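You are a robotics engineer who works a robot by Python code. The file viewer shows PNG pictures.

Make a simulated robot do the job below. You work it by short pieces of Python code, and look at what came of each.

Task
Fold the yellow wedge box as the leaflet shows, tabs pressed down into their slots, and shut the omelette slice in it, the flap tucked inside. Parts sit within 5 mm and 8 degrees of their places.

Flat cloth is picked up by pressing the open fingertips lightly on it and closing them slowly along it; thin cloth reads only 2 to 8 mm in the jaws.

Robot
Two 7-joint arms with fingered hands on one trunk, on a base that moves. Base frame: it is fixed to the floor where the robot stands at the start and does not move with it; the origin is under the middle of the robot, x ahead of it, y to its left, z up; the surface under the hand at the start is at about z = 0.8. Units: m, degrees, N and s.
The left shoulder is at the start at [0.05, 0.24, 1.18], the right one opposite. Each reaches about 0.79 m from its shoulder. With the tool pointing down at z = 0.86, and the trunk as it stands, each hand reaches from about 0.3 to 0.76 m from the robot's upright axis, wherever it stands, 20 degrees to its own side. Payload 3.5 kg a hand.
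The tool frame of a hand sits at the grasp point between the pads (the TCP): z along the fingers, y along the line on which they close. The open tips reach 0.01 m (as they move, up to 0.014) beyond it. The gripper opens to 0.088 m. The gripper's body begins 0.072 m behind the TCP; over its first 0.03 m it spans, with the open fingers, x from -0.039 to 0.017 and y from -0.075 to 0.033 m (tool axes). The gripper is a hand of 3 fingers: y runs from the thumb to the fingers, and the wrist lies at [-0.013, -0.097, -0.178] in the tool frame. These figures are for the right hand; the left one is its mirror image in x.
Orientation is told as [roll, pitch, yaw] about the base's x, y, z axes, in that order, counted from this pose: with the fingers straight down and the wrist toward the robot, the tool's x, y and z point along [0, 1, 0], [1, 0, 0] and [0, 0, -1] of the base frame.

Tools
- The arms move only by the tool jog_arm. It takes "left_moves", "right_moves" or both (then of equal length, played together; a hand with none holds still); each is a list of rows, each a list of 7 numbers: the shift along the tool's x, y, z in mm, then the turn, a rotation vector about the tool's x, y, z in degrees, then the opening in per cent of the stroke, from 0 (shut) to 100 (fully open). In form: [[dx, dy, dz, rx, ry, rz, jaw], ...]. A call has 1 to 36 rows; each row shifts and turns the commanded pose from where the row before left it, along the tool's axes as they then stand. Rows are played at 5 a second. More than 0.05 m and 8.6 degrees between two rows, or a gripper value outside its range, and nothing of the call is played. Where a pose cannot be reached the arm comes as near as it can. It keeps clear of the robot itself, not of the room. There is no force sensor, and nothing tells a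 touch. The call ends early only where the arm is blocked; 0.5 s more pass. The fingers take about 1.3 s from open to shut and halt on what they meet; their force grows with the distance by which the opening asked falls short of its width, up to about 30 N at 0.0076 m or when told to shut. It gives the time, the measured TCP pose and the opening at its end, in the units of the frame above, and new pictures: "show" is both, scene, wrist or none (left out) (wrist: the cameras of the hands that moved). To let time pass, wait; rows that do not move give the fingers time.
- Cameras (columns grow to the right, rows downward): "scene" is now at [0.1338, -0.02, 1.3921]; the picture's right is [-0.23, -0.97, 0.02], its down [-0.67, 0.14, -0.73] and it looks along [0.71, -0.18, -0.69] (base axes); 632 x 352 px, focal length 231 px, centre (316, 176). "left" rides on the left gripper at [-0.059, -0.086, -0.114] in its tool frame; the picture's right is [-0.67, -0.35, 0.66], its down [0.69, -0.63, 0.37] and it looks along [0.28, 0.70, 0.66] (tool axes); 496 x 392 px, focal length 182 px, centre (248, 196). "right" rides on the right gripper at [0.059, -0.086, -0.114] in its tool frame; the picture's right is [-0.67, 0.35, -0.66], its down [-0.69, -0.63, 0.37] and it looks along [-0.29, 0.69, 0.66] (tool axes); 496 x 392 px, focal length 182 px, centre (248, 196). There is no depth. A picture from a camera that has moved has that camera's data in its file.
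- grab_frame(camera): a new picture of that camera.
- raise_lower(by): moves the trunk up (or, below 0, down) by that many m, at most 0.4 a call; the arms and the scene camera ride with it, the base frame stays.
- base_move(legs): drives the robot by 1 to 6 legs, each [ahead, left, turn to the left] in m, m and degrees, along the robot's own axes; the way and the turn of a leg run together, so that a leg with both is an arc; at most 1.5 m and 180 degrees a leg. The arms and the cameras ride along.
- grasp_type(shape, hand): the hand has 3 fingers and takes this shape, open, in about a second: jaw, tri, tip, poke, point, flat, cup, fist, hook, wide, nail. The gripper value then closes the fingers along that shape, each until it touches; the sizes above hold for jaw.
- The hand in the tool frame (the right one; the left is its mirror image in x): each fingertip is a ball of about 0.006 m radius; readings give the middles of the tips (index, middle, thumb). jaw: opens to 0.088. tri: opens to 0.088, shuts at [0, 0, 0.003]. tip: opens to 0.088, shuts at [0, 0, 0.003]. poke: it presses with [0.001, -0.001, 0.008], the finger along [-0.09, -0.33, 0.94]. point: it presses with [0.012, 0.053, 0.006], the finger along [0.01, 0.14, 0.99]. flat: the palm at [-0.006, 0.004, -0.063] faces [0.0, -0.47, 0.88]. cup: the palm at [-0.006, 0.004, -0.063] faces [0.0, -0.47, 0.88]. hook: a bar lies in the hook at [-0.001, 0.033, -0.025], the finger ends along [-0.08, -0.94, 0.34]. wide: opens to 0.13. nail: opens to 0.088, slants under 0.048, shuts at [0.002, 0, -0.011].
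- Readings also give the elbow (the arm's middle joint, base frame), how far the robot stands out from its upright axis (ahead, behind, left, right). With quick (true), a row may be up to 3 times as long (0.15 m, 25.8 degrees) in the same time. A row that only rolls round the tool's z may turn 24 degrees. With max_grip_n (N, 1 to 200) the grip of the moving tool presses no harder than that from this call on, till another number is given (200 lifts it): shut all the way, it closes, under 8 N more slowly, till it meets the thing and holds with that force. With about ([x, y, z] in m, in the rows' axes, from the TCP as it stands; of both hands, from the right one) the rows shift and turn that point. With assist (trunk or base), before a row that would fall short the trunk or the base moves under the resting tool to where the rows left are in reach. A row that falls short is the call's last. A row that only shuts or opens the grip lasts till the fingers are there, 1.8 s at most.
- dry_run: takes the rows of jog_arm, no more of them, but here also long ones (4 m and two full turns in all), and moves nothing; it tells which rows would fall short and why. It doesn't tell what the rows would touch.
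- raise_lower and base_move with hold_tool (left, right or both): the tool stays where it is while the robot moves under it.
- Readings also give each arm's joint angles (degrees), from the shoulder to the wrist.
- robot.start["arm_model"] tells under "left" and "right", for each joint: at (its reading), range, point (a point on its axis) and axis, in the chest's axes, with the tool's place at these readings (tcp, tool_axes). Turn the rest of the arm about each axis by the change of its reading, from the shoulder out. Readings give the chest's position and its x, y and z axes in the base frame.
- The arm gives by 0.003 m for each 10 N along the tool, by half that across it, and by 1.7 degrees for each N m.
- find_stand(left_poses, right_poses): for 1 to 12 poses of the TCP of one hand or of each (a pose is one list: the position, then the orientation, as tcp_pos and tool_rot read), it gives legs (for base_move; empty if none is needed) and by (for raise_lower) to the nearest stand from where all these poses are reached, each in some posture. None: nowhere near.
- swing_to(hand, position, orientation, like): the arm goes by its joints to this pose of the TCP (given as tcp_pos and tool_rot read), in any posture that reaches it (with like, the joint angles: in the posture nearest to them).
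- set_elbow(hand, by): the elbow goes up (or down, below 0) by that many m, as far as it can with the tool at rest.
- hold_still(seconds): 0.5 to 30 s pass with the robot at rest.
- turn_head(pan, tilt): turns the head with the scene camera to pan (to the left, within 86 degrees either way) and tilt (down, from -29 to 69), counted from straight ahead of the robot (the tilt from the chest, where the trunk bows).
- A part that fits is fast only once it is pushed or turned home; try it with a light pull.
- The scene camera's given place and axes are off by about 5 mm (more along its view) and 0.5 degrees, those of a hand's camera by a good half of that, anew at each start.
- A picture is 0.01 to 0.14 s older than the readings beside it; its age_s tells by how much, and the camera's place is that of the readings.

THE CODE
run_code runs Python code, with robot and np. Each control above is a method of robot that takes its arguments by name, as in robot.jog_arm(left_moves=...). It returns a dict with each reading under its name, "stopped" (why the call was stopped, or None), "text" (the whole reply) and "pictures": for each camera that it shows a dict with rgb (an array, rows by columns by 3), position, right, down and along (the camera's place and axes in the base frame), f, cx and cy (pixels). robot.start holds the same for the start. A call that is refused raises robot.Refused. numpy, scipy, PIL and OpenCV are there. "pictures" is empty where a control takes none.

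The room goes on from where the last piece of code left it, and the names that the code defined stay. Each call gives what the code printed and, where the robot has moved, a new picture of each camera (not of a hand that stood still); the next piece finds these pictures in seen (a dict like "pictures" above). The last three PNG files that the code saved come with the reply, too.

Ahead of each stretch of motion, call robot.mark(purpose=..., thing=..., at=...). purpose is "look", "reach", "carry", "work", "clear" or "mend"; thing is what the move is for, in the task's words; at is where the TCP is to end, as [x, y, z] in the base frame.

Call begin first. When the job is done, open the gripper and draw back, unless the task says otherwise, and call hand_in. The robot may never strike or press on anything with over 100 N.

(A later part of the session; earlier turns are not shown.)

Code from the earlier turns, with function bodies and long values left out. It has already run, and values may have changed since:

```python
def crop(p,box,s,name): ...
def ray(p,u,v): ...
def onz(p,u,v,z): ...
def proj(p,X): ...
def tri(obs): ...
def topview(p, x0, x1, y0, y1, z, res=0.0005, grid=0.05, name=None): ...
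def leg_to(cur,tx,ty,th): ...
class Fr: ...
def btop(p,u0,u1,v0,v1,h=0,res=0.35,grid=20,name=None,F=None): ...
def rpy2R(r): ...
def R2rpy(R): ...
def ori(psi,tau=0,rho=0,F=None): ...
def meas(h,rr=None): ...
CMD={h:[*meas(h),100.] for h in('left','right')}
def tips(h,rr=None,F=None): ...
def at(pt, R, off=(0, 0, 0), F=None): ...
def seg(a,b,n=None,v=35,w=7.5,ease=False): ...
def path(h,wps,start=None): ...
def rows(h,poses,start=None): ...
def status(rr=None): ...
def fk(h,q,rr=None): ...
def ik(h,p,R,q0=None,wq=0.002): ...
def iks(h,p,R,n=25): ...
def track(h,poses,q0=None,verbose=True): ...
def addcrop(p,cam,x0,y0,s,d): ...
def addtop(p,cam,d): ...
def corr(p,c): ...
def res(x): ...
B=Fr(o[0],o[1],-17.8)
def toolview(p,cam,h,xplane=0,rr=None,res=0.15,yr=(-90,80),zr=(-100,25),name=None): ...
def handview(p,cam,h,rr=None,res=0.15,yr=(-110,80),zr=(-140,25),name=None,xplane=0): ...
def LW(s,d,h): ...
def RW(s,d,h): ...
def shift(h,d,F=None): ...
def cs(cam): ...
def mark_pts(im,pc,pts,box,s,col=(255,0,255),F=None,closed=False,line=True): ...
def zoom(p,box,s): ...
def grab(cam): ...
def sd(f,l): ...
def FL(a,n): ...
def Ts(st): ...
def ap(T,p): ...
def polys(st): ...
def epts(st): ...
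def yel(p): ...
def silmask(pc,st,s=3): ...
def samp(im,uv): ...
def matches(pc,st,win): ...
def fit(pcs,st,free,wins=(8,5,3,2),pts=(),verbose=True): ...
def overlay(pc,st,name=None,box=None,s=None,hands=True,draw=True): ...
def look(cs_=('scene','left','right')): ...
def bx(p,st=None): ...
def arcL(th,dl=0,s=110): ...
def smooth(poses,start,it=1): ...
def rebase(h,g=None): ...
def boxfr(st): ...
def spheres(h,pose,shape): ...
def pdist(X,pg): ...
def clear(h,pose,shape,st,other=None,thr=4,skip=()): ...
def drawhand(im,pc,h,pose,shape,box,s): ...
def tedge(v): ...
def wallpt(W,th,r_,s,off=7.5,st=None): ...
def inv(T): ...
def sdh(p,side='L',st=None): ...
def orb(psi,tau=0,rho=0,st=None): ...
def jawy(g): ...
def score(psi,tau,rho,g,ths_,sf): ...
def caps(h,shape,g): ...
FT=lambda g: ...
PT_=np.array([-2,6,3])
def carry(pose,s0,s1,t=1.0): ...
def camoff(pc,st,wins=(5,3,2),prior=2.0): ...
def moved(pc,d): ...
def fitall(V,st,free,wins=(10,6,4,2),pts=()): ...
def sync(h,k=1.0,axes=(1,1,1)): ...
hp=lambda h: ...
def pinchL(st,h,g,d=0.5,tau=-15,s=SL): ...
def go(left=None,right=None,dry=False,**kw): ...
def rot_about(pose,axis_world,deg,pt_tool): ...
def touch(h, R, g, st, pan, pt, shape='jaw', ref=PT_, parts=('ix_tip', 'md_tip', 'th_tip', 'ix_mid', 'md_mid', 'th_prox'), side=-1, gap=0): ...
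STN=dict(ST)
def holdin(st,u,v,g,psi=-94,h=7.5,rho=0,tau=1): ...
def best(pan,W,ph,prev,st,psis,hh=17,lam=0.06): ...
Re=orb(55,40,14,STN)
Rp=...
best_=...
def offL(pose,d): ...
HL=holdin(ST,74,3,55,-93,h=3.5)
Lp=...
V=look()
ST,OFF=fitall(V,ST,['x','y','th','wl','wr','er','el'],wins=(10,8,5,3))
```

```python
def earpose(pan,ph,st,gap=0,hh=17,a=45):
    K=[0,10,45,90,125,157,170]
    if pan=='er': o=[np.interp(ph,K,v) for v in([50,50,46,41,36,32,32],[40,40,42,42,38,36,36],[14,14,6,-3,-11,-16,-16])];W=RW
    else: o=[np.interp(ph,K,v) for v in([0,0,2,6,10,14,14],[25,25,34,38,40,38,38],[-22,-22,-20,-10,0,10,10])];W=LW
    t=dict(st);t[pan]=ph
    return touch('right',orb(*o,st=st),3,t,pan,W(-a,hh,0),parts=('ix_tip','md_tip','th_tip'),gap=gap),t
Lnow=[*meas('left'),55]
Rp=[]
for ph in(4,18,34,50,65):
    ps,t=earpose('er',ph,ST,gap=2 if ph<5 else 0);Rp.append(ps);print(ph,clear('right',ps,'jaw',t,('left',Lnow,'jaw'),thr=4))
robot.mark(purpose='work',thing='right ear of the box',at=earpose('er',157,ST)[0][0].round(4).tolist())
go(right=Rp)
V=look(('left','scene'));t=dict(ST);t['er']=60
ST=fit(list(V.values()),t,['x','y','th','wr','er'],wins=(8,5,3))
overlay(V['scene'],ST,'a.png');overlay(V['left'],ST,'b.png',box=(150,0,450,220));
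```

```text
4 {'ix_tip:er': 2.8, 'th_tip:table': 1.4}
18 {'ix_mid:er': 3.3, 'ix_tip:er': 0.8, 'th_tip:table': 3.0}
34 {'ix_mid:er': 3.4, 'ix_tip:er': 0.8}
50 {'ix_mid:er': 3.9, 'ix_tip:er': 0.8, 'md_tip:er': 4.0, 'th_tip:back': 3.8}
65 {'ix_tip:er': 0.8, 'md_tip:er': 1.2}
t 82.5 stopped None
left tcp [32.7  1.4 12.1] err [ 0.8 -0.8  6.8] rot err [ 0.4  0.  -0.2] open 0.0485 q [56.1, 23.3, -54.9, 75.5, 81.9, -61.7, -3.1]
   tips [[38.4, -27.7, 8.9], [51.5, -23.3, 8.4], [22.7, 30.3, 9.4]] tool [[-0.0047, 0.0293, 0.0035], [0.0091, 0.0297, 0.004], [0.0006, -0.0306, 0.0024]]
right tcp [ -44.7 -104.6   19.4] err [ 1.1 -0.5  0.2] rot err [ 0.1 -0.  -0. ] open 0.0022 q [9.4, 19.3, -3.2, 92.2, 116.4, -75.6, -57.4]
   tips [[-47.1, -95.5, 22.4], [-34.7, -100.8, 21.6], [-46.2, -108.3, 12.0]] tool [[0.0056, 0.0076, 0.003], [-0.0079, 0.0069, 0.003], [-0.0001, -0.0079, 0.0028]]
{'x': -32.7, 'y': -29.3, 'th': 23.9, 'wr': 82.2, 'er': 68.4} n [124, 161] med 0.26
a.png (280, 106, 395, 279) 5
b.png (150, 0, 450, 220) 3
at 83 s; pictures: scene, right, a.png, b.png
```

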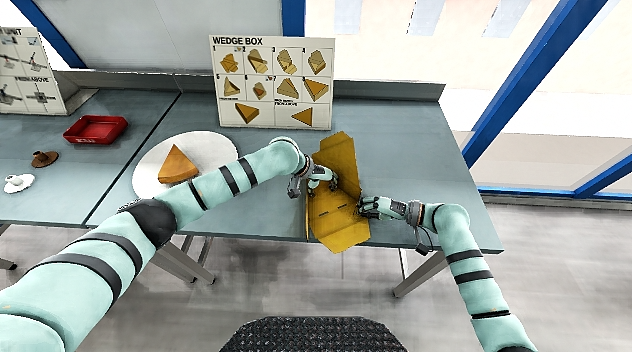

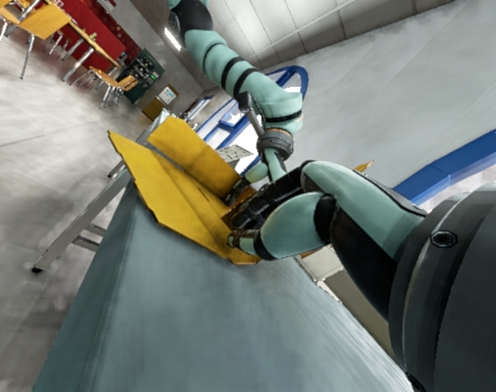

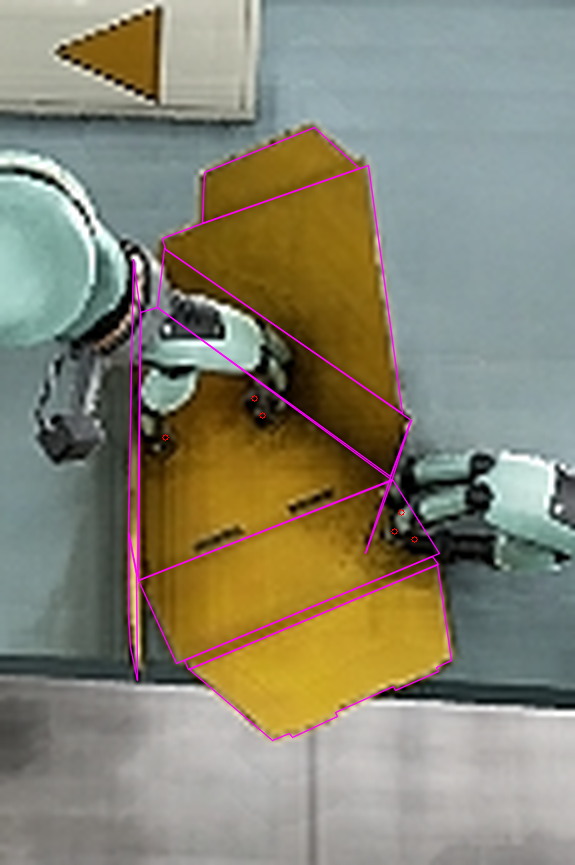

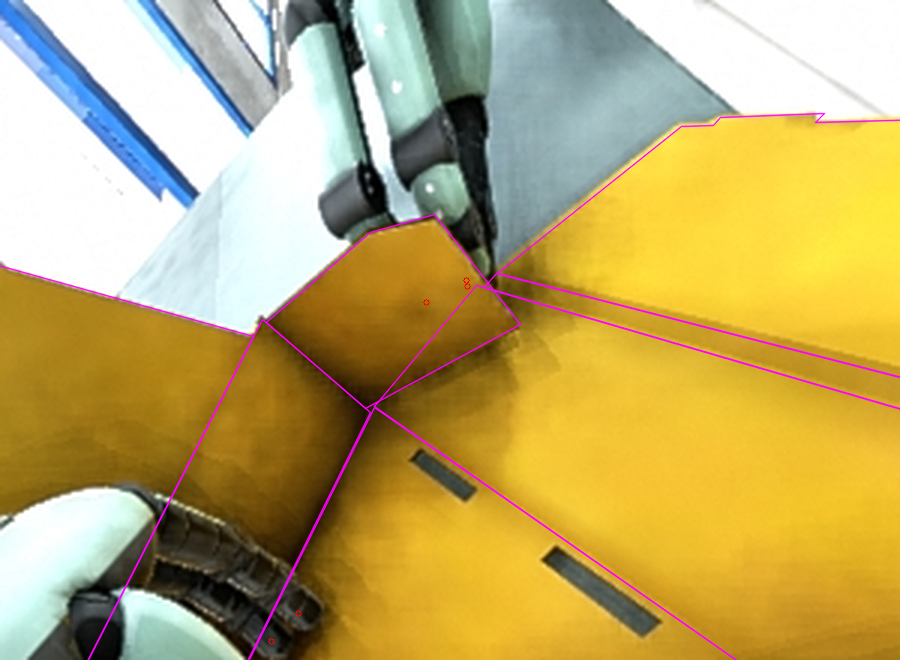

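```python
Rp=[]
for ph in(82,99,116,132,146,157,157,138,116,94):
    ps,t=earpose('er',ph,ST,hh=18);Rp.append(ps);c=clear('right',ps,'jaw',t,('left',Lnow,'jaw'),thr=4);print(ph,c)
go(right=Rp)
V=look();t=dict(ST);t['er']=105
ST,OFF=fitall(V,t,['x','y','th','wl','wr','er'],wins=(8,5,3))
overlay(V['scene'],ST,'a.png');overlay(V['left'],ST,'b.png',box=(150,0,450,220));overlay(V['right'],ST,'c.png',box=(80,60,340,280));
```

```text
82 {'ix_tip:er': 3.5, 'md_tip:er': 0.8}
99 {'md_tip:er': 0.8}
116 {'md_tip:er': 0.8}
132 {'md_tip:er': 0.8}
146 {'md_tip:er': 0.8}
157 {'md_tip:er': 0.8}
157 {'md_tip:er': 0.8}
138 {'md_tip:er': 0.8}
116 {'md_tip:er': 0.8}
94 {'md_tip:er': 0.8}
t 85.1 stopped None
left tcp [33.8  2.1 10.9] err [ 1.9 -0.1  5.6] rot err [ 0.6  0.  -0.1] open 0.0499 q [56.3, 23.5, -54.9, 75.6, 82.0, -61.9, -3.0]
   tips [[39.6, -27.0, 7.6], [52.7, -22.6, 7.1], [23.4, 31.5, 7.9]] tool [[-0.0047, 0.0293, 0.0035], [0.0091, 0.0297, 0.004], [0.0004, -0.0312, 0.0028]]
right tcp [-40.1 -85.3  21.2] err [-0.6 -2.1 -0.5] rot err [-0.1 -0.  -0.2] open 0.0021 q [6.7, 23.1, -12.3, 99.1, 107.3, -54.4, -62.0]
   tips [[-42.6, -75.8, 22.9], [-28.1, -83.1, 24.6], [-41.6, -89.1, 13.9]] tool [[0.0066, 0.0067, 0.0032], [-0.0097, 0.0076, 0.0029], [-0.0001, -0.0079, 0.0028]]
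{'x': -28.1, 'y': -31.0, 'th': 26.7, 'wl': 86.1, 'wr': 77.8, 'er': 74.0} n [162, 112, 89] med 0.42
{'scene': [1.1, -0.1, -1.8], 'left': [-1.0, -0.7, -1.6], 'right': [-0.1, 0.8, 3.4]}
a.png (279, 102, 396, 277) 5
b.png (150, 0, 450, 220) 3
c.png (80, 60, 340, 280) 4
at 85 s; pictures: scene, right, a.png, b.png, c.png
```

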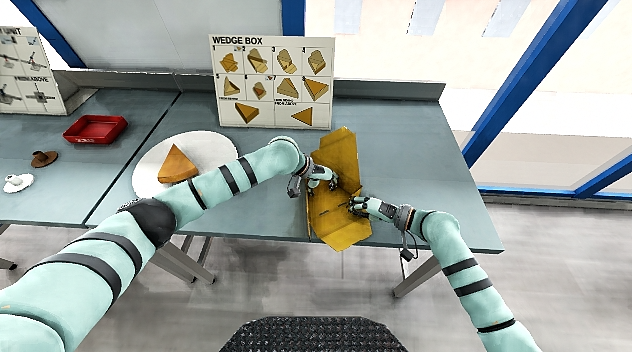

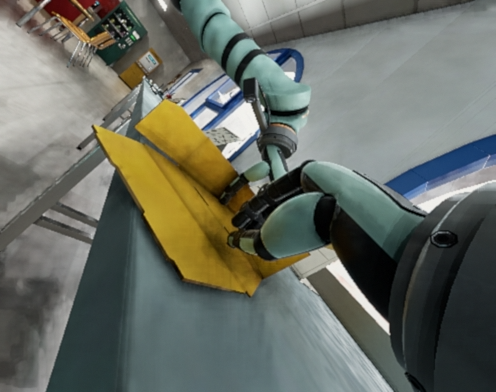

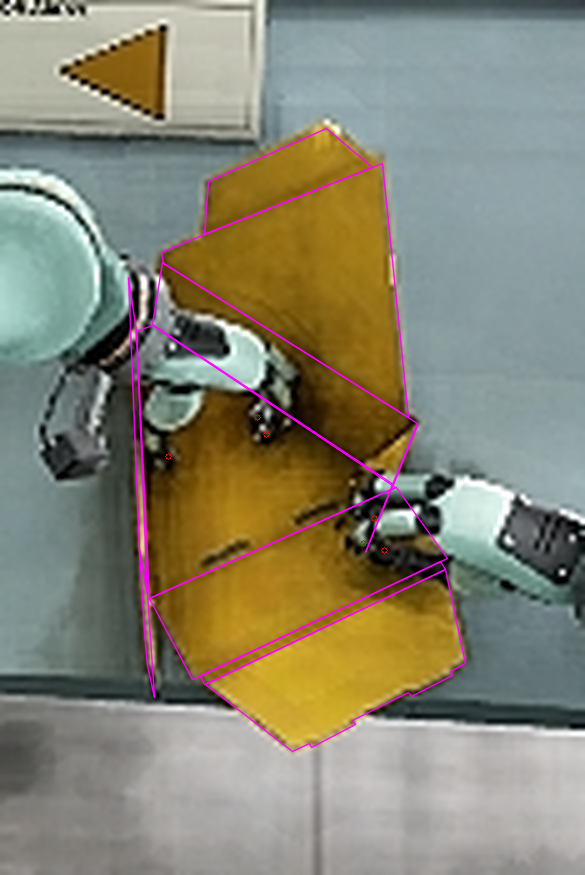

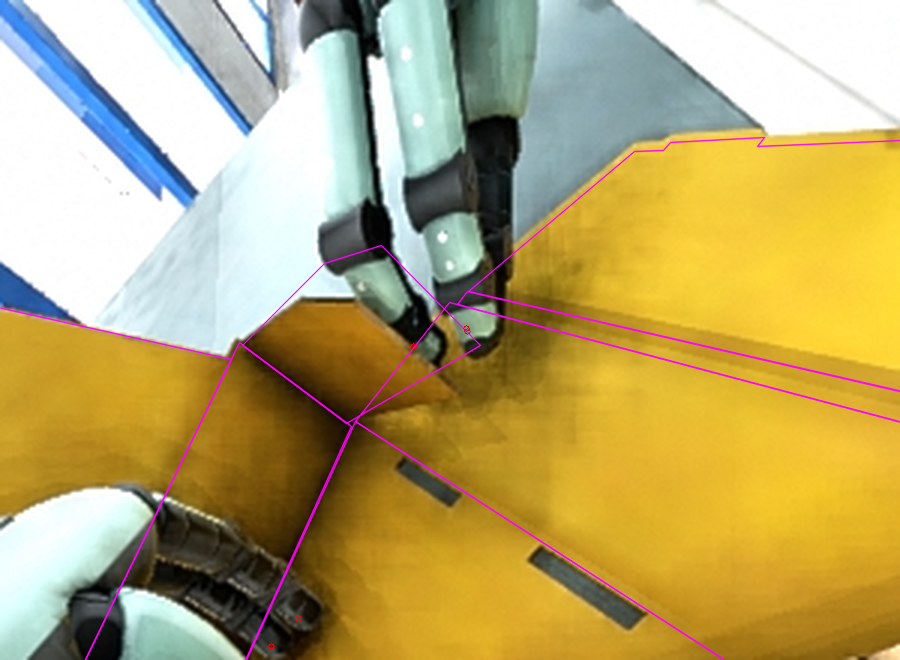

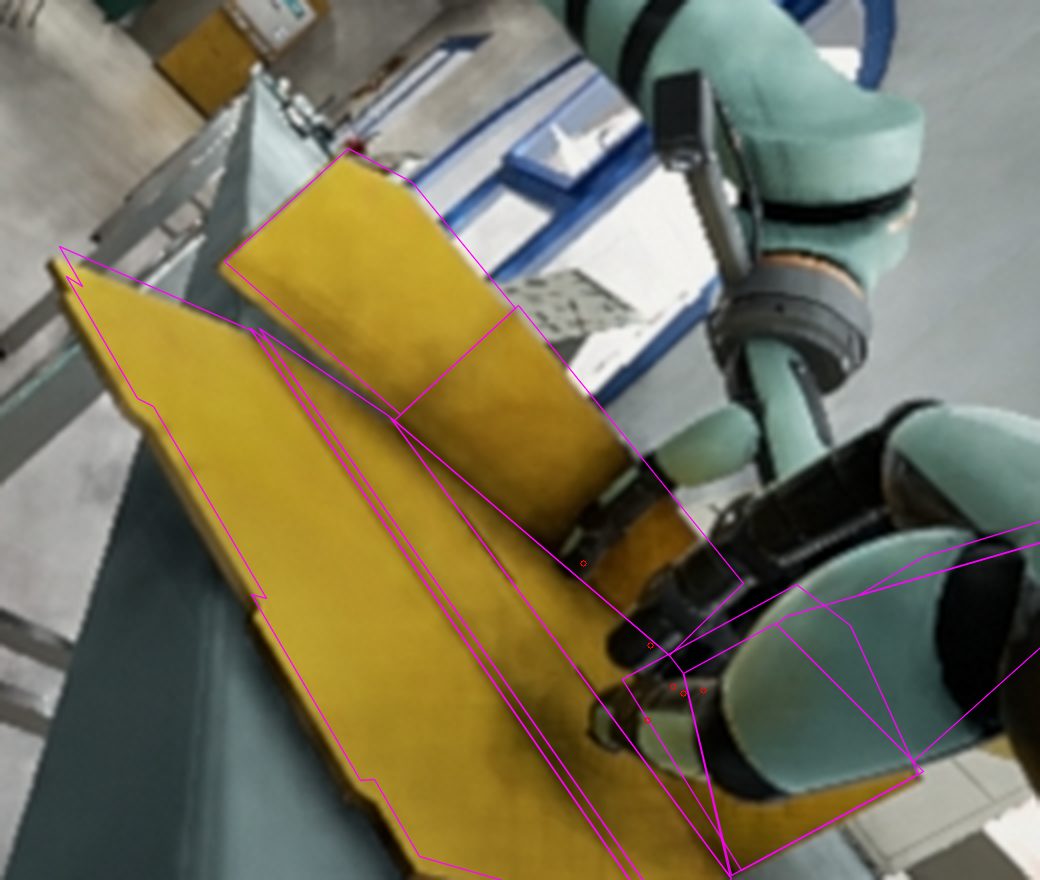

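```python
def pk(pc,box,s,l): return [(pc,k,np.array(p,float),box[0]+x/s,box[1]+y/s) for k,p,x,y in l]
pts=pk(V['left'],(150,0),3,[('er',RW(-60,43.5,0),360,301),('er',RW(-45,50.3,0),302,299),('er',RW(-60,2.5,0),462,398)])
ST['er']=95
ST=fit([V['left'],V['scene']],ST,['x','y','th','wl','wr','er'],wins=(3,2),pts=pts)
print(clear('right',[*meas('right'),3],'jaw',ST,thr=8))
overlay(V['left'],ST,'b.png',box=(150,0,450,220));
```

```text
{'x': -28.5, 'y': -30.7, 'th': 26.7, 'wl': 85.9, 'wr': 77.1, 'er': 90.5} n [110, 155] med 0.36
{'ix_tip:er': 7.3, 'md_tip:er': 4.0, 'th_tip:back': 6.9}
b.png (150, 0, 450, 220) 3
at 85 s; pictures: b.png
```

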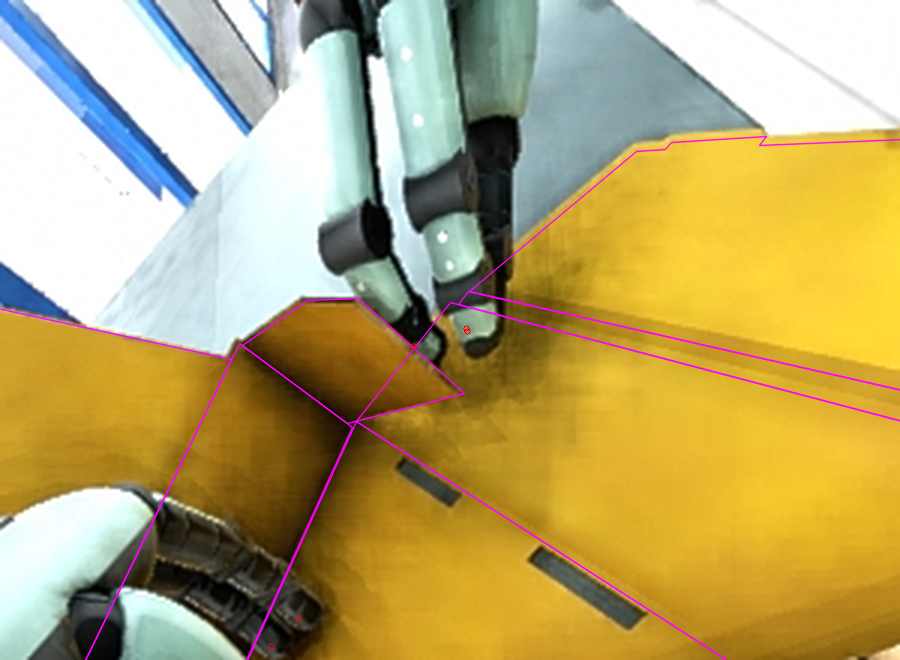

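```python
def earpose(pan,ph,st,gap=0,hh=18,a=45):
    K=[0,10,45,90,125,157,170]
    o=[np.interp(ph,K,v) for v in([5,5,8,10,12,14,14],[12,12,24,36,40,38,38],[-22,-22,-21,-10,0,10,10])];W=LW
    t=dict(st);t[pan]=ph
    return touch('right',orb(*o,st=st),3,t,pan,W(-a,hh,0),parts=('ix_tip','md_tip','th_tip'),gap=gap),t
Lnow=[*meas('left'),55]
s0,_=earpose('el',0,ST,gap=6)
def up(ps,d): return [ps[0]+[0,0,d/1000],ps[1],ps[2]]
Rm=orb(22,26,-12)
Ra=path('right',[(at(bx((-48,-22,34)),orb(34,38,-6),PT_),orb(34,38,-6),3,dict(n=2)),(at(bx((-72,55,42)),Rm,PT_),Rm,3,dict(n=3)),(at(bx((-80,105,32)),orb(10,16,-20),PT_),orb(10,16,-20),3,dict(n=2)),(at(bx((-62,128,22)),s0[1],PT_),s0[1],3,dict(n=1)),(*s0,dict(n=1))])
for i,ps in enumerate(Ra): print(i,ap(inv(Ts(ST)['floor']),B.l(ps[0])).round(),clear('right',ps,'jaw',ST,('left',Lnow,'jaw'),thr=8))
Rp=[]
for ph in(12,28,45,62,79,96,113,128,140,140,122,100,82):
    ps,t=earpose('el',ph,ST);Rp.append(ps);print(ph,clear('right',ps,'jaw',t,('left',Lnow,'jaw'),thr=5))
o=track('right',Ra+Rp,verbose=False)
for q,e in o[::2]: print(q.round(),round(e,1),B.l(fk('right',q)[2][5]).round())
go(right=Ra+Rp,dry=True);
```

```text
0 [-44. -33.  27.] {}
1 [-55. -24.  32.] {}
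2 [-63.   3.  36.] {}
3 [-71.  29.  39.] {}
4 [-79.  55.  42.] {}
5 [-83.  81.  37.] {}
6 [-87. 107.  32.] {}
7 [-69. 130.  23.] {}
8 [-37. 119.  17.] {'md_tip:el': 7.6}
12 {'md_mid:el': 5.0, 'md_tip:el': 0.8}
28 {'md_mid:el': 4.4, 'md_tip:el': 0.8}
45 {'md_mid:el': 4.4, 'md_tip:el': 0.8}
62 {'md_mid:el': 3.9, 'md_tip:el': 0.8}
79 {'md_mid:el': 4.1, 'md_tip:el': 0.8}
96 {'md_mid:el': 4.7, 'md_tip:el': 0.8}
113 {'ix_tip:el': 3.4, 'md_tip:el': 0.8}
128 {'ix_tip:el': 0.8, 'md_tip:el': 0.9, 'th_tip:back': 4.8}
140 {'ix_tip:el': 0.8, 'md_tip:el': 3.0, 'th_tip:floor': 4.7}
140 {'ix_tip:el': 0.8, 'md_tip:el': 3.0, 'th_tip:floor': 4.7}
122 {'ix_tip:el': 1.7, 'md_tip:el': 0.8, 'th_tip:back': 4.9}
100 {'md_mid:el': 4.8, 'md_tip:el': 0.8}
82 {'md_mid:el': 4.2, 'md_tip:el': 0.8}
[  4.  23. -13. 105.  99. -51. -56.] 0.0 [-142. -246.  102.]
[ -4.  14. -14. 118.  70. -54. -38.] 0.0 [-194. -201.  129.]
[-16.  -4. -22. 128.  37. -62. -28.] 0.0 [-251. -125.  157.]
[-32. -21. -40. 124. -12. -53. -20.] 0.0 [-296.  -19.  170.]
[-15. -21. -41. 110. -26. -63.   7.] 0.0 [-255.   37.  163.]
[-15. -13. -40. 116. -21. -56.   6.] 0.0 [-266.   -4.  150.]
[-12.  -0. -36. 119. -10. -44.   7.] 0.0 [-260.  -59.  125.]
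[ -4.  12. -33. 115.   4. -31.  10.] 0.0 [-228. -105.  104.]
[  8.  22. -36. 108.  17. -22.  13.] 0.0 [-182. -129.   93.]
[ 13.  26. -39. 106.  23. -20.  15.] 0.0 [-164. -134.   94.]
[ -2.  14. -33. 115.   6. -30.  11.] 0.0 [-222. -109.  103.]
24 rows; every row is in reach
right fingertips at the last pose, as now bent (base frame): [[0.405, -0.35, 0.821], [0.409, -0.365, 0.824], [0.394, -0.36, 0.813]]
at 85 s; pictures: scene
```

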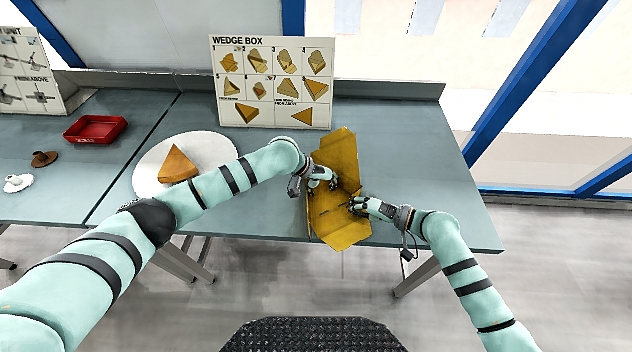

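```python
def W_(p,o): R=orb(*o);return (at(bx(p),R,PT_),R,3)
Ra=path('right',[(*W_((-36,-22,44),(34,36,-6)),dict(n=1)),(*W_((-40,50,74),(20,24,-12)),dict(n=3)),(*W_((-42,104,74),(10,15,-18)),dict(n=2)),(*W_((-38,126,56),(6,12,-21)),dict(n=1)),(*W_((-34,126,30),(5,12,-22)),dict(n=1)),(*s0,dict(n=1))])
bad=False
for i,ps in enumerate(Ra):
    c=clear('right',ps,'jaw',ST,('left',Lnow,'jaw'),thr=8);print(i,c);bad|=any(v<3 for v in c.values())
o=track('right',Ra+Rp,verbose=False)
for q,e in o[:12:2]: print(q.round(),round(e,1),B.l(fk('right',q)[2][5]).round())
rr=go(right=Ra+Rp,dry=True)
if not bad and 'every row' in rr['text']:
    robot.mark(purpose='reach',thing='left ear of the box',at=s0[0].round(4).tolist())
    go(right=Ra)
    V=look();ST=fit([V['left'],V['scene']],ST,['x','y','th','wl'],wins=(3,2))
    print(clear('right',[*meas('right'),3],'jaw',ST,thr=12))
    overlay(V['scene'],ST,'a.png')
```

```text
0 {}
1 {}
2 {}
3 {}
4 {}
5 {}
6 {}
7 {}
8 {'md_tip:el': 7.6}
[  3.  20. -12. 111.  85. -54. -43.] 0.0 [-151. -228.  129.]
[ -3.   2. -16. 125.  48. -67. -21.] 0.0 [-200. -149.  175.]
[-11. -15. -31. 128.  12. -73. -11.] 0.0 [-240.  -58.  207.]
[-14. -21. -45. 117. -21. -73.   8.] 0.0 [-264.   37.  203.]
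[-12. -18. -42. 111. -24. -67.  11.] 0.0 [-255.   37.  163.]
[-13. -10. -41. 116. -20. -59.  11.] 0.0 [-266.   -4.  150.]
22 rows; every row is in reach
right fingertips at the last pose, as now bent (base frame): [[0.405, -0.35, 0.821], [0.409, -0.365, 0.824], [0.394, -0.36, 0.813]]
t 88.0 stopped None
left tcp [33.9  3.7 11.5] err [2.  1.5 6.2] rot err [ 0.5 -0.  -0.2] open 0.0481 q [56.3, 23.5, -54.9, 75.5, 82.1, -61.9, -3.2]
   tips [[39.7, -25.4, 8.2], [52.8, -21.0, 7.8], [23.6, 33.1, 9.1]] tool [[-0.0047, 0.0293, 0.0035], [0.0091, 0.0297, 0.004], [0.0004, -0.0312, 0.0021]]
right tcp [-113.4   60.9   18.1] err [2.2 1.7 1.3] rot err [-0.2  0.3 -0. ] open 0.0022 q [10.4, 0.9, -54.0, 112.1, -7.4, -90.6, 44.8]
   tips [[-109.5, 69.1, 14.1], [-101.9, 56.1, 20.6], [-118.9, 56.1, 14.0]] tool [[0.0066, 0.0067, 0.0032], [-0.0097, 0.0076, 0.0029], [-0.0001, -0.0079, 0.0028]]
{'x': -27.6, 'y': -31.4, 'th': 26.8, 'wl': 85.2} n [118, 164] med 0.26
{'ix_tip:table': 10.7, 'md_tip:el': 9.6, 'th_prox:el': 10.4, 'th_tip:el': 11.0, 'th_tip:table': 10.2}
a.png (279, 101, 397, 276) 5
at 88 s; pictures: scene, right, a.png
```

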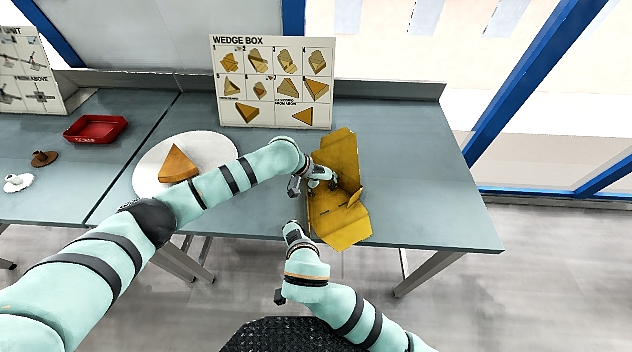

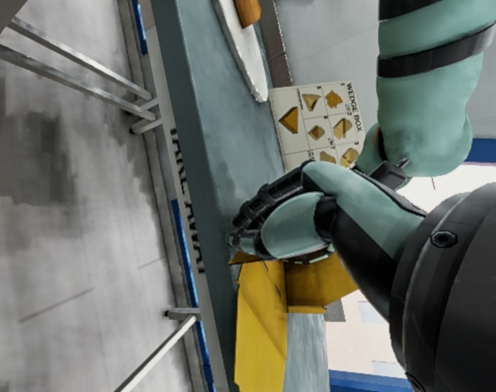

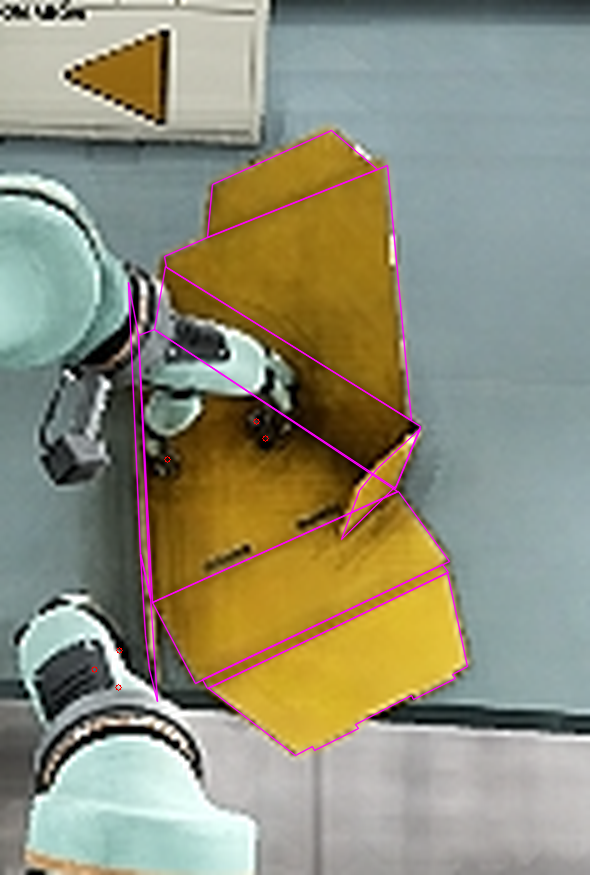

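```python
robot.mark(purpose='work',thing='left ear of the box',at=earpose('el',140,ST)[0][0].round(4).tolist())
go(right=[earpose('el',ph,ST)[0] for ph in(10,27,45,62)])
V=look(('left',));t=dict(ST);t['el']=62
t=fit([V['left']],t,['x','y','th','el','wl'],wins=(8,5,3))
overlay(V['left'],t,'b.png',box=(200,0,496,330))
if abs(t['th']-ST['th'])<4 and t['el']>45:
    go(right=[earpose('el',ph,ST)[0] for ph in(79,96,113,128,141,141,122,100,80)])
    V=look();t=dict(ST);t['el']=92
    ST=fit([V['left'],V['scene']],t,['x','y','th','wl','wr','el'],wins=(5,3,2))
    overlay(V['scene'],ST,'a.png');overlay(V['left'],ST,'b.png',box=(200,0,496,330))
```

```text
t 89.3 stopped None
left tcp [33.6  2.7 10.8] err [1.7 0.5 5.5] rot err [ 0.6  0.  -0.2] open 0.05 q [56.3, 23.4, -54.9, 75.4, 82.1, -61.9, -3.3]
   tips [[39.4, -26.5, 7.5], [52.5, -22.1, 7.0], [23.4, 31.5, 7.2]] tool [[-0.0047, 0.0293, 0.0035], [0.0091, 0.0297, 0.004], [0.0003, -0.0306, 0.0034]]
right tcp [-98.3   5.7  20.3] err [ 1.5 -0.6  0.9] rot err [0.2 0.1 0.1] open 0.0016 q [9.4, 23.0, -54.4, 120.3, -16.3, -62.6, 54.2]
   tips [[-94.7, 14.9, 19.2], [-87.4, 2.0, 23.4], [-102.4, 1.7, 14.2]] tool [[0.0066, 0.0067, 0.0032], [-0.0088, 0.0074, 0.0032], [-0.0001, -0.0079, 0.0028]]
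{'x': -28.7, 'y': -31.7, 'th': 27.1, 'el': 62.0, 'wl': 91.7} n [121] med 0.56
b.png (200, 0, 496, 330) 2
t 91.6 stopped None
left tcp [33.3  3.  10.3] err [1.4 0.8 5. ] rot err [ 0.4 -0.  -0.2] open 0.0485 q [56.1, 23.4, -54.8, 75.4, 82.1, -61.7, -3.5]
   tips [[39.1, -26.2, 7.1], [52.2, -22.3, 7.2], [23.3, 31.6, 8.2]] tool [[-0.0047, 0.0293, 0.0035], [0.009, 0.0302, 0.0034], [0.0005, -0.0303, 0.0018]]
right tcp [-83.9  -2.6  21.2] err [ 2.2 -0.6  1.4] rot err [-0.  -0.2 -0.1] open 0.0018 q [10.8, 27.8, -52.9, 118.7, -19.2, -51.3, 58.7]
   tips [[-80.7, 6.8, 21.1], [-72.3, -5.7, 23.9], [-87.6, -6.2, 14.6]] tool [[0.0066, 0.0067, 0.0032], [-0.0087, 0.0078, 0.0039], [-0.0001, -0.0079, 0.0028]]
{'x': -28.3, 'y': -31.6, 'th': 27.1, 'wl': 77.7, 'wr': 76.9, 'el': 92.0} n [88, 154] med 0.31
a.png (277, 102, 397, 277) 5
b.png (200, 0, 496, 330) 2
at 92 s; pictures: scene, right, a.png, b.png
```

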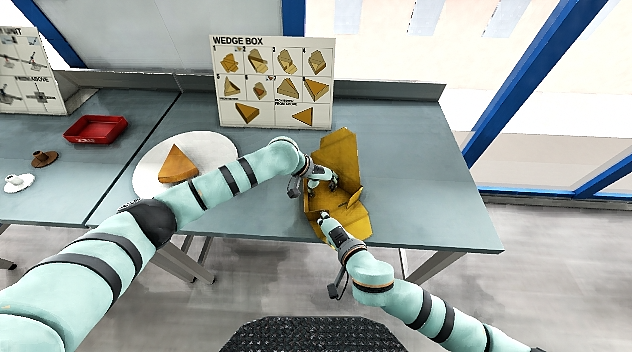

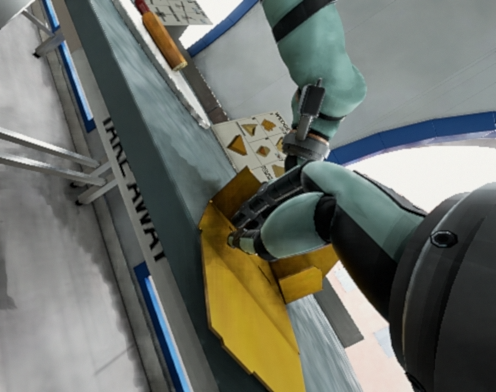

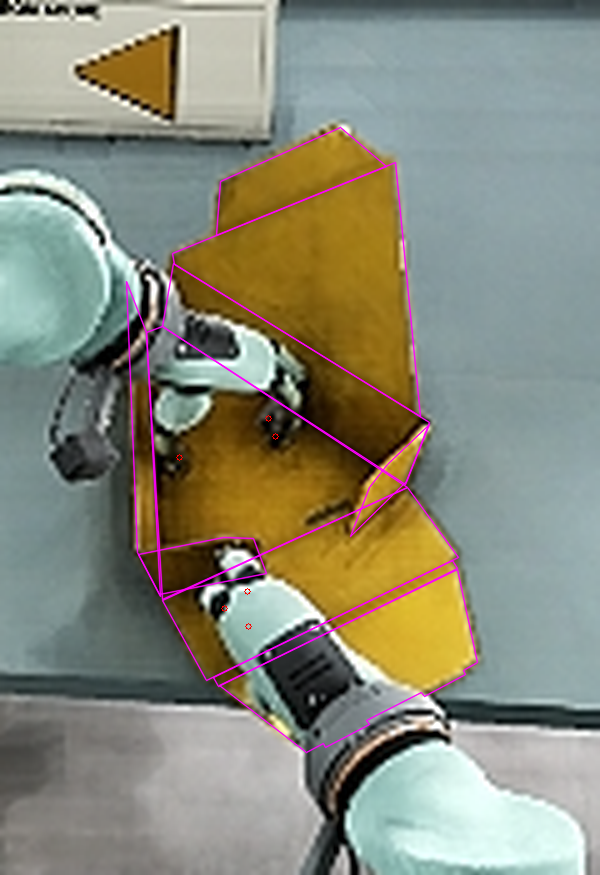

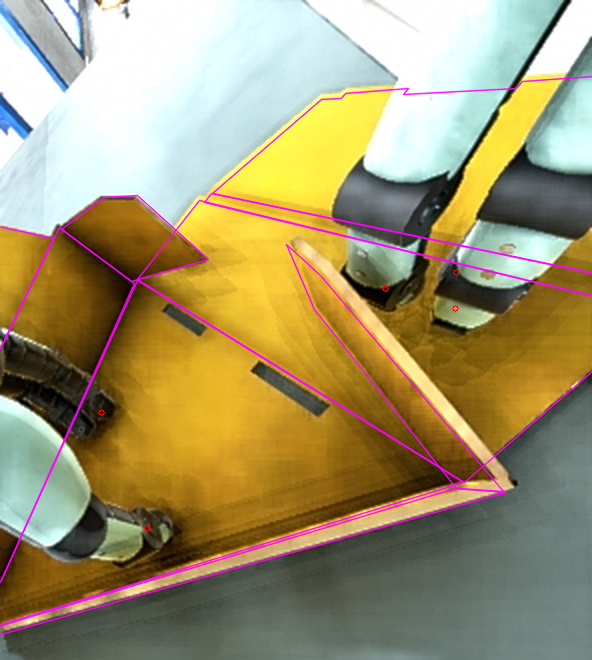

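```python
ST.update(el=91,er=90.5)
STN=dict(ST);STN.update(x=ST['x']-20,y=ST['y']-3,th=25)
t=dict(STN);t.update(wl=90,wr=90)
for u,v,g,psi,rho in[(100,3,4,-92,0),(98,3,12,-92,0),(102,4,4,-96,0),(96,3,16,-94,0)]:
    print(u,v,g,psi,clear('left',holdin(t,u,v,g,psi,rho=rho),'jaw',t,thr=6,skip=[(a,b) for a in('ix_tip','md_tip','th_tip') for b in('floor','table')]))
HL=holdin(STN,99,3,6,-93,h=4)
def backst(st,th,fl=None):
    t=dict(st);f=0.4*min(th,52) if fl is None else fl;t.update(back=th,strip=f,inner=f,el=max(st['el'],np.interp(th,[35,90],[91,113])),er=max(st['er'],np.interp(th,[35,90],[91,113])));return t
sched=[(0,42,30,36,60),(9,41,29,35,59),(20,39,27,33,58),(32,36,24,30,56),(45,33,20,26,53),(58,30,16,21,50),(70,29,12,16,46),(81,29,9,12,42),(91,29,6,8,38)]
Rl=[]
for th,a,v,psi,tau in sched:
    t=backst(STN,th);ps=touch('right',orb(psi,tau,0,STN),3,t,'inner',(-57.8-a,v,0),parts=('ix_tip','md_tip'));Rl.append(ps)
    print(th,ap(inv(Ts(STN)['floor']),B.l(ps[0])).round(),clear('right',ps,'jaw',t,('left',HL,'jaw'),thr=7))
```

```text
100 3 4 -92 {'ix_prox:wr': 5.8, 'md_mid:lid': 4.5, 'md_mid:wr': 0.7, 'md_prox:lid': 1.4, 'md_prox:wr': -0.3, 'th_base:wl': 3.5, 'th_prox:wl': 2.1}
98 3 12 -92 {'ix_mid:wr': 5.6, 'ix_prox:wr': 4.6, 'md_mid:lid': 3.1, 'md_mid:wr': -0.6, 'md_prox:lid': 0.3, 'md_prox:wr': -1.6, 'th_base:wl': 3.1, 'th_prox:wl': 1.5}
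102 4 4 -96 {'md_mid:lid': 4.7, 'md_mid:wr': 1.0, 'md_prox:lid': 1.6, 'md_prox:wr': 0.0, 'th_base:wl': 2.0, 'th_prox:wl': -0.3}
96 3 16 -94 {'ix_prox:wr': 5.2, 'md_mid:lid': 2.8, 'md_mid:wr': -0.6, 'md_prox:lid': 0.3, 'md_prox:wr': -1.6, 'th_base:wl': 2.9, 'th_prox:wl': 1.2}
0 [-106.   28.  -26.] {'ix_mid:inner': -5.1, 'ix_tip:inner': 0.8, 'md_mid:inner': -7.4, 'md_prox:inner': 4.4, 'md_tip:inner': 1.0}
9 [-108.   27.   -3.] {'ix_mid:inner': -0.0, 'ix_tip:inner': 3.4, 'md_mid:inner': -6.1, 'md_prox:inner': 5.6, 'md_tip:inner': 0.8}
20 [-102.   26.   26.] {'ix_mid:inner': 4.3, 'ix_tip:inner': 5.8, 'md_mid:inner': -2.7, 'md_tip:inner': 0.8}
32 [-84.  23.  52.] {'ix_mid:inner': 5.7, 'ix_tip:inner': 6.9, 'md_mid:inner': -0.4, 'md_tip:inner': 0.8}
45 [-63.  19.  70.] {'md_mid:inner': 5.3, 'md_tip:inner': 0.8}
58 [-41.  16.  78.] {'ix_tip:inner': 6.2, 'md_tip:inner': 0.8}
70 [-23.  12.  83.] {'ix_tip:inner': 4.8, 'md_tip:inner': 0.8}
81 [-6. 10. 85.] {'ix_tip:inner': 3.7, 'md_tip:inner': 0.8, 'th_tip:inner': 6.0}
91 [ 9.  7. 83.] {'ix_tip:inner': 2.7, 'md_tip:inner': 0.8, 'th_tip:inner': 4.0}
at 92 s; pictures: none, as the robot has not moved
```

```python
def backpose(st,th,a,v,psi,tau,fl=None):
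    t=backst(st,th,fl);T=Ts(t)['inner'];c=ap(T,(-57.8-a,v,0));n=-T[:3,2];R=orb(psi,tau,0,st);pg=polys(t)['inner'];off=70.
    for _ in range(60):
        ps=[at(c+n*off,R,PT_),R,3];X,rr,nn=spheres('right',ps,'jaw');m=np.isin(nn,('ix_tip','md_tip','th_tip','ix_mid','md_mid','ix_prox','md_prox'))
        d=(pdist(X[m],pg)-rr[m]-1.6).min()
        if d<0.1 or off<0: break
        off-=d
    return ps,t,off
sched=[(0,46,30,36,66),(7,45,29,35,65),(17,42,27,33,62),(29,38,24,30,58),(42,33,20,26,54),(56,30,16,21,50),(69,29,12,16,46),(81,29,9,12,42),(91,29,6,8,38)]
Rl=[]
for th,a,v,psi,tau in sched:
    ps,t,off=backpose(STN,th,a,v,psi,tau);Rl.append(ps)
    print(th,round(off),ap(inv(Ts(STN)['floor']),B.l(ps[0])).round(),clear('right',ps,'jaw',t,('left',HL,'jaw'),thr=7))
pre=[Rl[0][0]+B.R@Ts(STN)['floor'][:3,:3]@np.array([-20,-4,-8])/1000,Rl[0][1],3]
def W_(p,o,st=None): R=orb(*o,st=st);return (at(bx(p,st),R,PT_),R,3)
Ra=path('right',[(*W_((-85,40,34),(18,38,-6)),dict(n=2)),(*W_((-128,28,26),(28,52,-2),STN),dict(n=3)),(*W_((-132,26,-6),(34,62,0),STN),dict(n=2)),(*pre,dict(n=2))])
Ra=smooth(Ra,CMD['right'])
Lp=[list(CMD['left'])]+[carry(CMD['left'],ST,STN,t) for t in(0.15,0.5,0.85,1)]
Lp+=path('left',[(*holdin(STN,75,3,45,-93,h=14),dict(n=1)),(*holdin(STN,84,3,15,-93,h=16),dict(n=2)),(*holdin(STN,99,3,6,-93,h=14),dict(n=2)),(*holdin(STN,99,3,6,-93,h=4.5),dict(n=2))],start=Lp[-1])
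for i,ps in enumerate(Ra): print(i,clear('right',ps,'jaw',STN if i>1 else ST,thr=6))
for q,e in track('right',Ra+Rl,verbose=False)[::3]: print(q.round(),round(e,1),B.l(fk('right',q)[2][5]).round())
go(left=Lp,right=Ra+Rl,dry=True);
```

```text
0 40 [-109.   29.  -44.] {'ix_prox:inner': 6.6, 'md_mid:inner': 1.9, 'md_prox:inner': 0.9}
7 26 [-112.   28.  -13.] {'ix_mid:inner': 6.8, 'md_mid:inner': 0.8, 'md_prox:inner': 5.7}
17 21 [-107.   26.   17.] {'md_mid:inner': 0.8, 'md_tip:inner': 4.0}
29 14 [-91.  23.  47.] {'ix_mid:inner': 6.8, 'md_mid:inner': 0.8, 'md_tip:inner': 2.0}
42 12 [-68.  19.  66.] {'md_mid:inner': 4.0, 'md_tip:inner': 0.8}
56 11 [-44.  16.  77.] {'ix_tip:inner': 6.2, 'md_tip:inner': 0.8}
69 10 [-25.  12.  83.] {'ix_tip:inner': 4.9, 'md_tip:inner': 0.8}
81 9 [-6. 10. 85.] {'ix_tip:inner': 3.7, 'md_tip:inner': 0.8, 'th_tip:inner': 6.0}
91 9 [ 9.  7. 83.] {'ix_tip:inner': 2.7, 'md_tip:inner': 0.8, 'th_tip:inner': 4.0}
0 {}
1 {}
2 {}
3 {}
4 {}
5 {}
6 {}
7 {}
8 {}
[  9.  37. -53. 123. -20. -41.  60.] 0.0 [-255. -127.  114.]
[-10.  40. -37. 120. -37.   5.  52.] 0.0 [-287. -210.   75.]
[-11.  33. -31.  98. -38.  50.  28.] 0.0 [-276. -250.  -14.]
[ -3.  27. -33.  82. -40.  63.  20.] 0.0 [-246. -238.  -61.]
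[ -6.  37. -33. 112. -35.  26.  44.] 0.0 [-246. -225.   58.]
[ 10.  42. -43. 123. -16. -20.  58.] 0.0 [-215. -172.  136.]
18 rows; every row is in reach
left fingertips at the last pose, as now bent (base frame): [[0.519, -0.415, 0.805], [0.533, -0.415, 0.805], [0.52, -0.353, 0.805]]
right fingertips at the last pose, as now bent (base frame): [[0.438, -0.384, 0.886], [0.443, -0.398, 0.885], [0.428, -0.393, 0.876]]
at 92 s; pictures: scene
```

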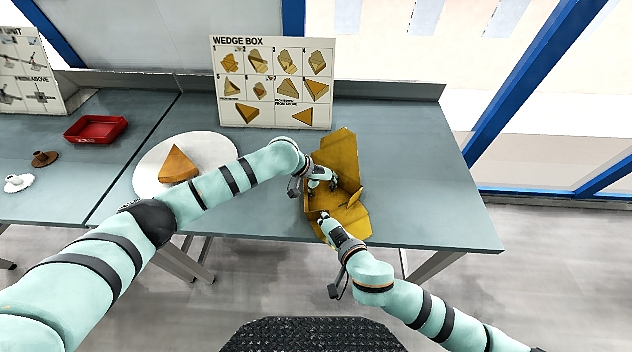

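```python
robot.mark(purpose='reach',thing='back wall of the box',at=Ra[-1][0].round(4).tolist())
go(left=Lp,right=Ra)
V=look()
ST,OFF=fitall(V,STN,['x','y','th','wl','wr','back'],wins=(8,5,3))
print(ap(inv(Ts(ST)['floor']),tips('left')).round(1),ap(inv(Ts(ST)['floor']),tips('right')).round(1))
overlay(V['scene'],ST,'a.png');overlay(V['left'],ST,'b.png');overlay(V['right'],ST,'c.png');
```

```text
t 95.2 stopped None
left tcp [39.5 10.8 10. ] err [-0.6  0.8  3.7] rot err [0.1 0.  0.1] open 0.0037 q [55.9, 23.9, -54.2, 74.8, 81.8, -61.0, -3.1]
   tips [[36.6, 3.5, 7.1], [50.9, 5.9, 7.4], [37.4, 16.5, 8.4]] tool [[-0.0055, 0.0056, 0.003], [0.0087, 0.0088, 0.0027], [0.0002, -0.0061, 0.0015]]
right tcp [-175.2  -65.8  -52.2] err [0.5 1.2 0.2] rot err [-0.2  0.1 -0. ] open 0.0019 q [-7.1, 24.5, -27.5, 82.2, -47.4, 66.6, 22.1]
   tips [[-178.3, -57.6, -47.4], [-164.0, -64.4, -48.5], [-175.5, -66.4, -60.6]] tool [[0.0066, 0.0067, 0.0032], [-0.0092, 0.0061, 0.0045], [-0.0001, -0.0079, 0.0028]]
{'x': -40.1, 'y': -31.9, 'th': 26.2, 'wl': 78.7, 'wr': 81.3, 'back': 3.3} n [168, 124, 2] med 0.29
{'scene': [2.5, 0.0, -4.6], 'left': [-2.2, -0.2, 3.0], 'right': [-0.3, 0.2, 1.6]}
[[84.4 -2.   7.6]
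 [98.3 -6.2  7.9]
 [90.9  9.3  8.9]] [[-135.3   37.9  -46.9]
 [-125.6   25.5  -48. ]
 [-136.7   28.8  -60.1]]
a.png (278, 107, 398, 280) 5
b.png (0, 0, 496, 335) 2
c.png (214, 158, 377, 298) 6
at 95 s; pictures: scene, right, left, a.png, b.png, c.png
```

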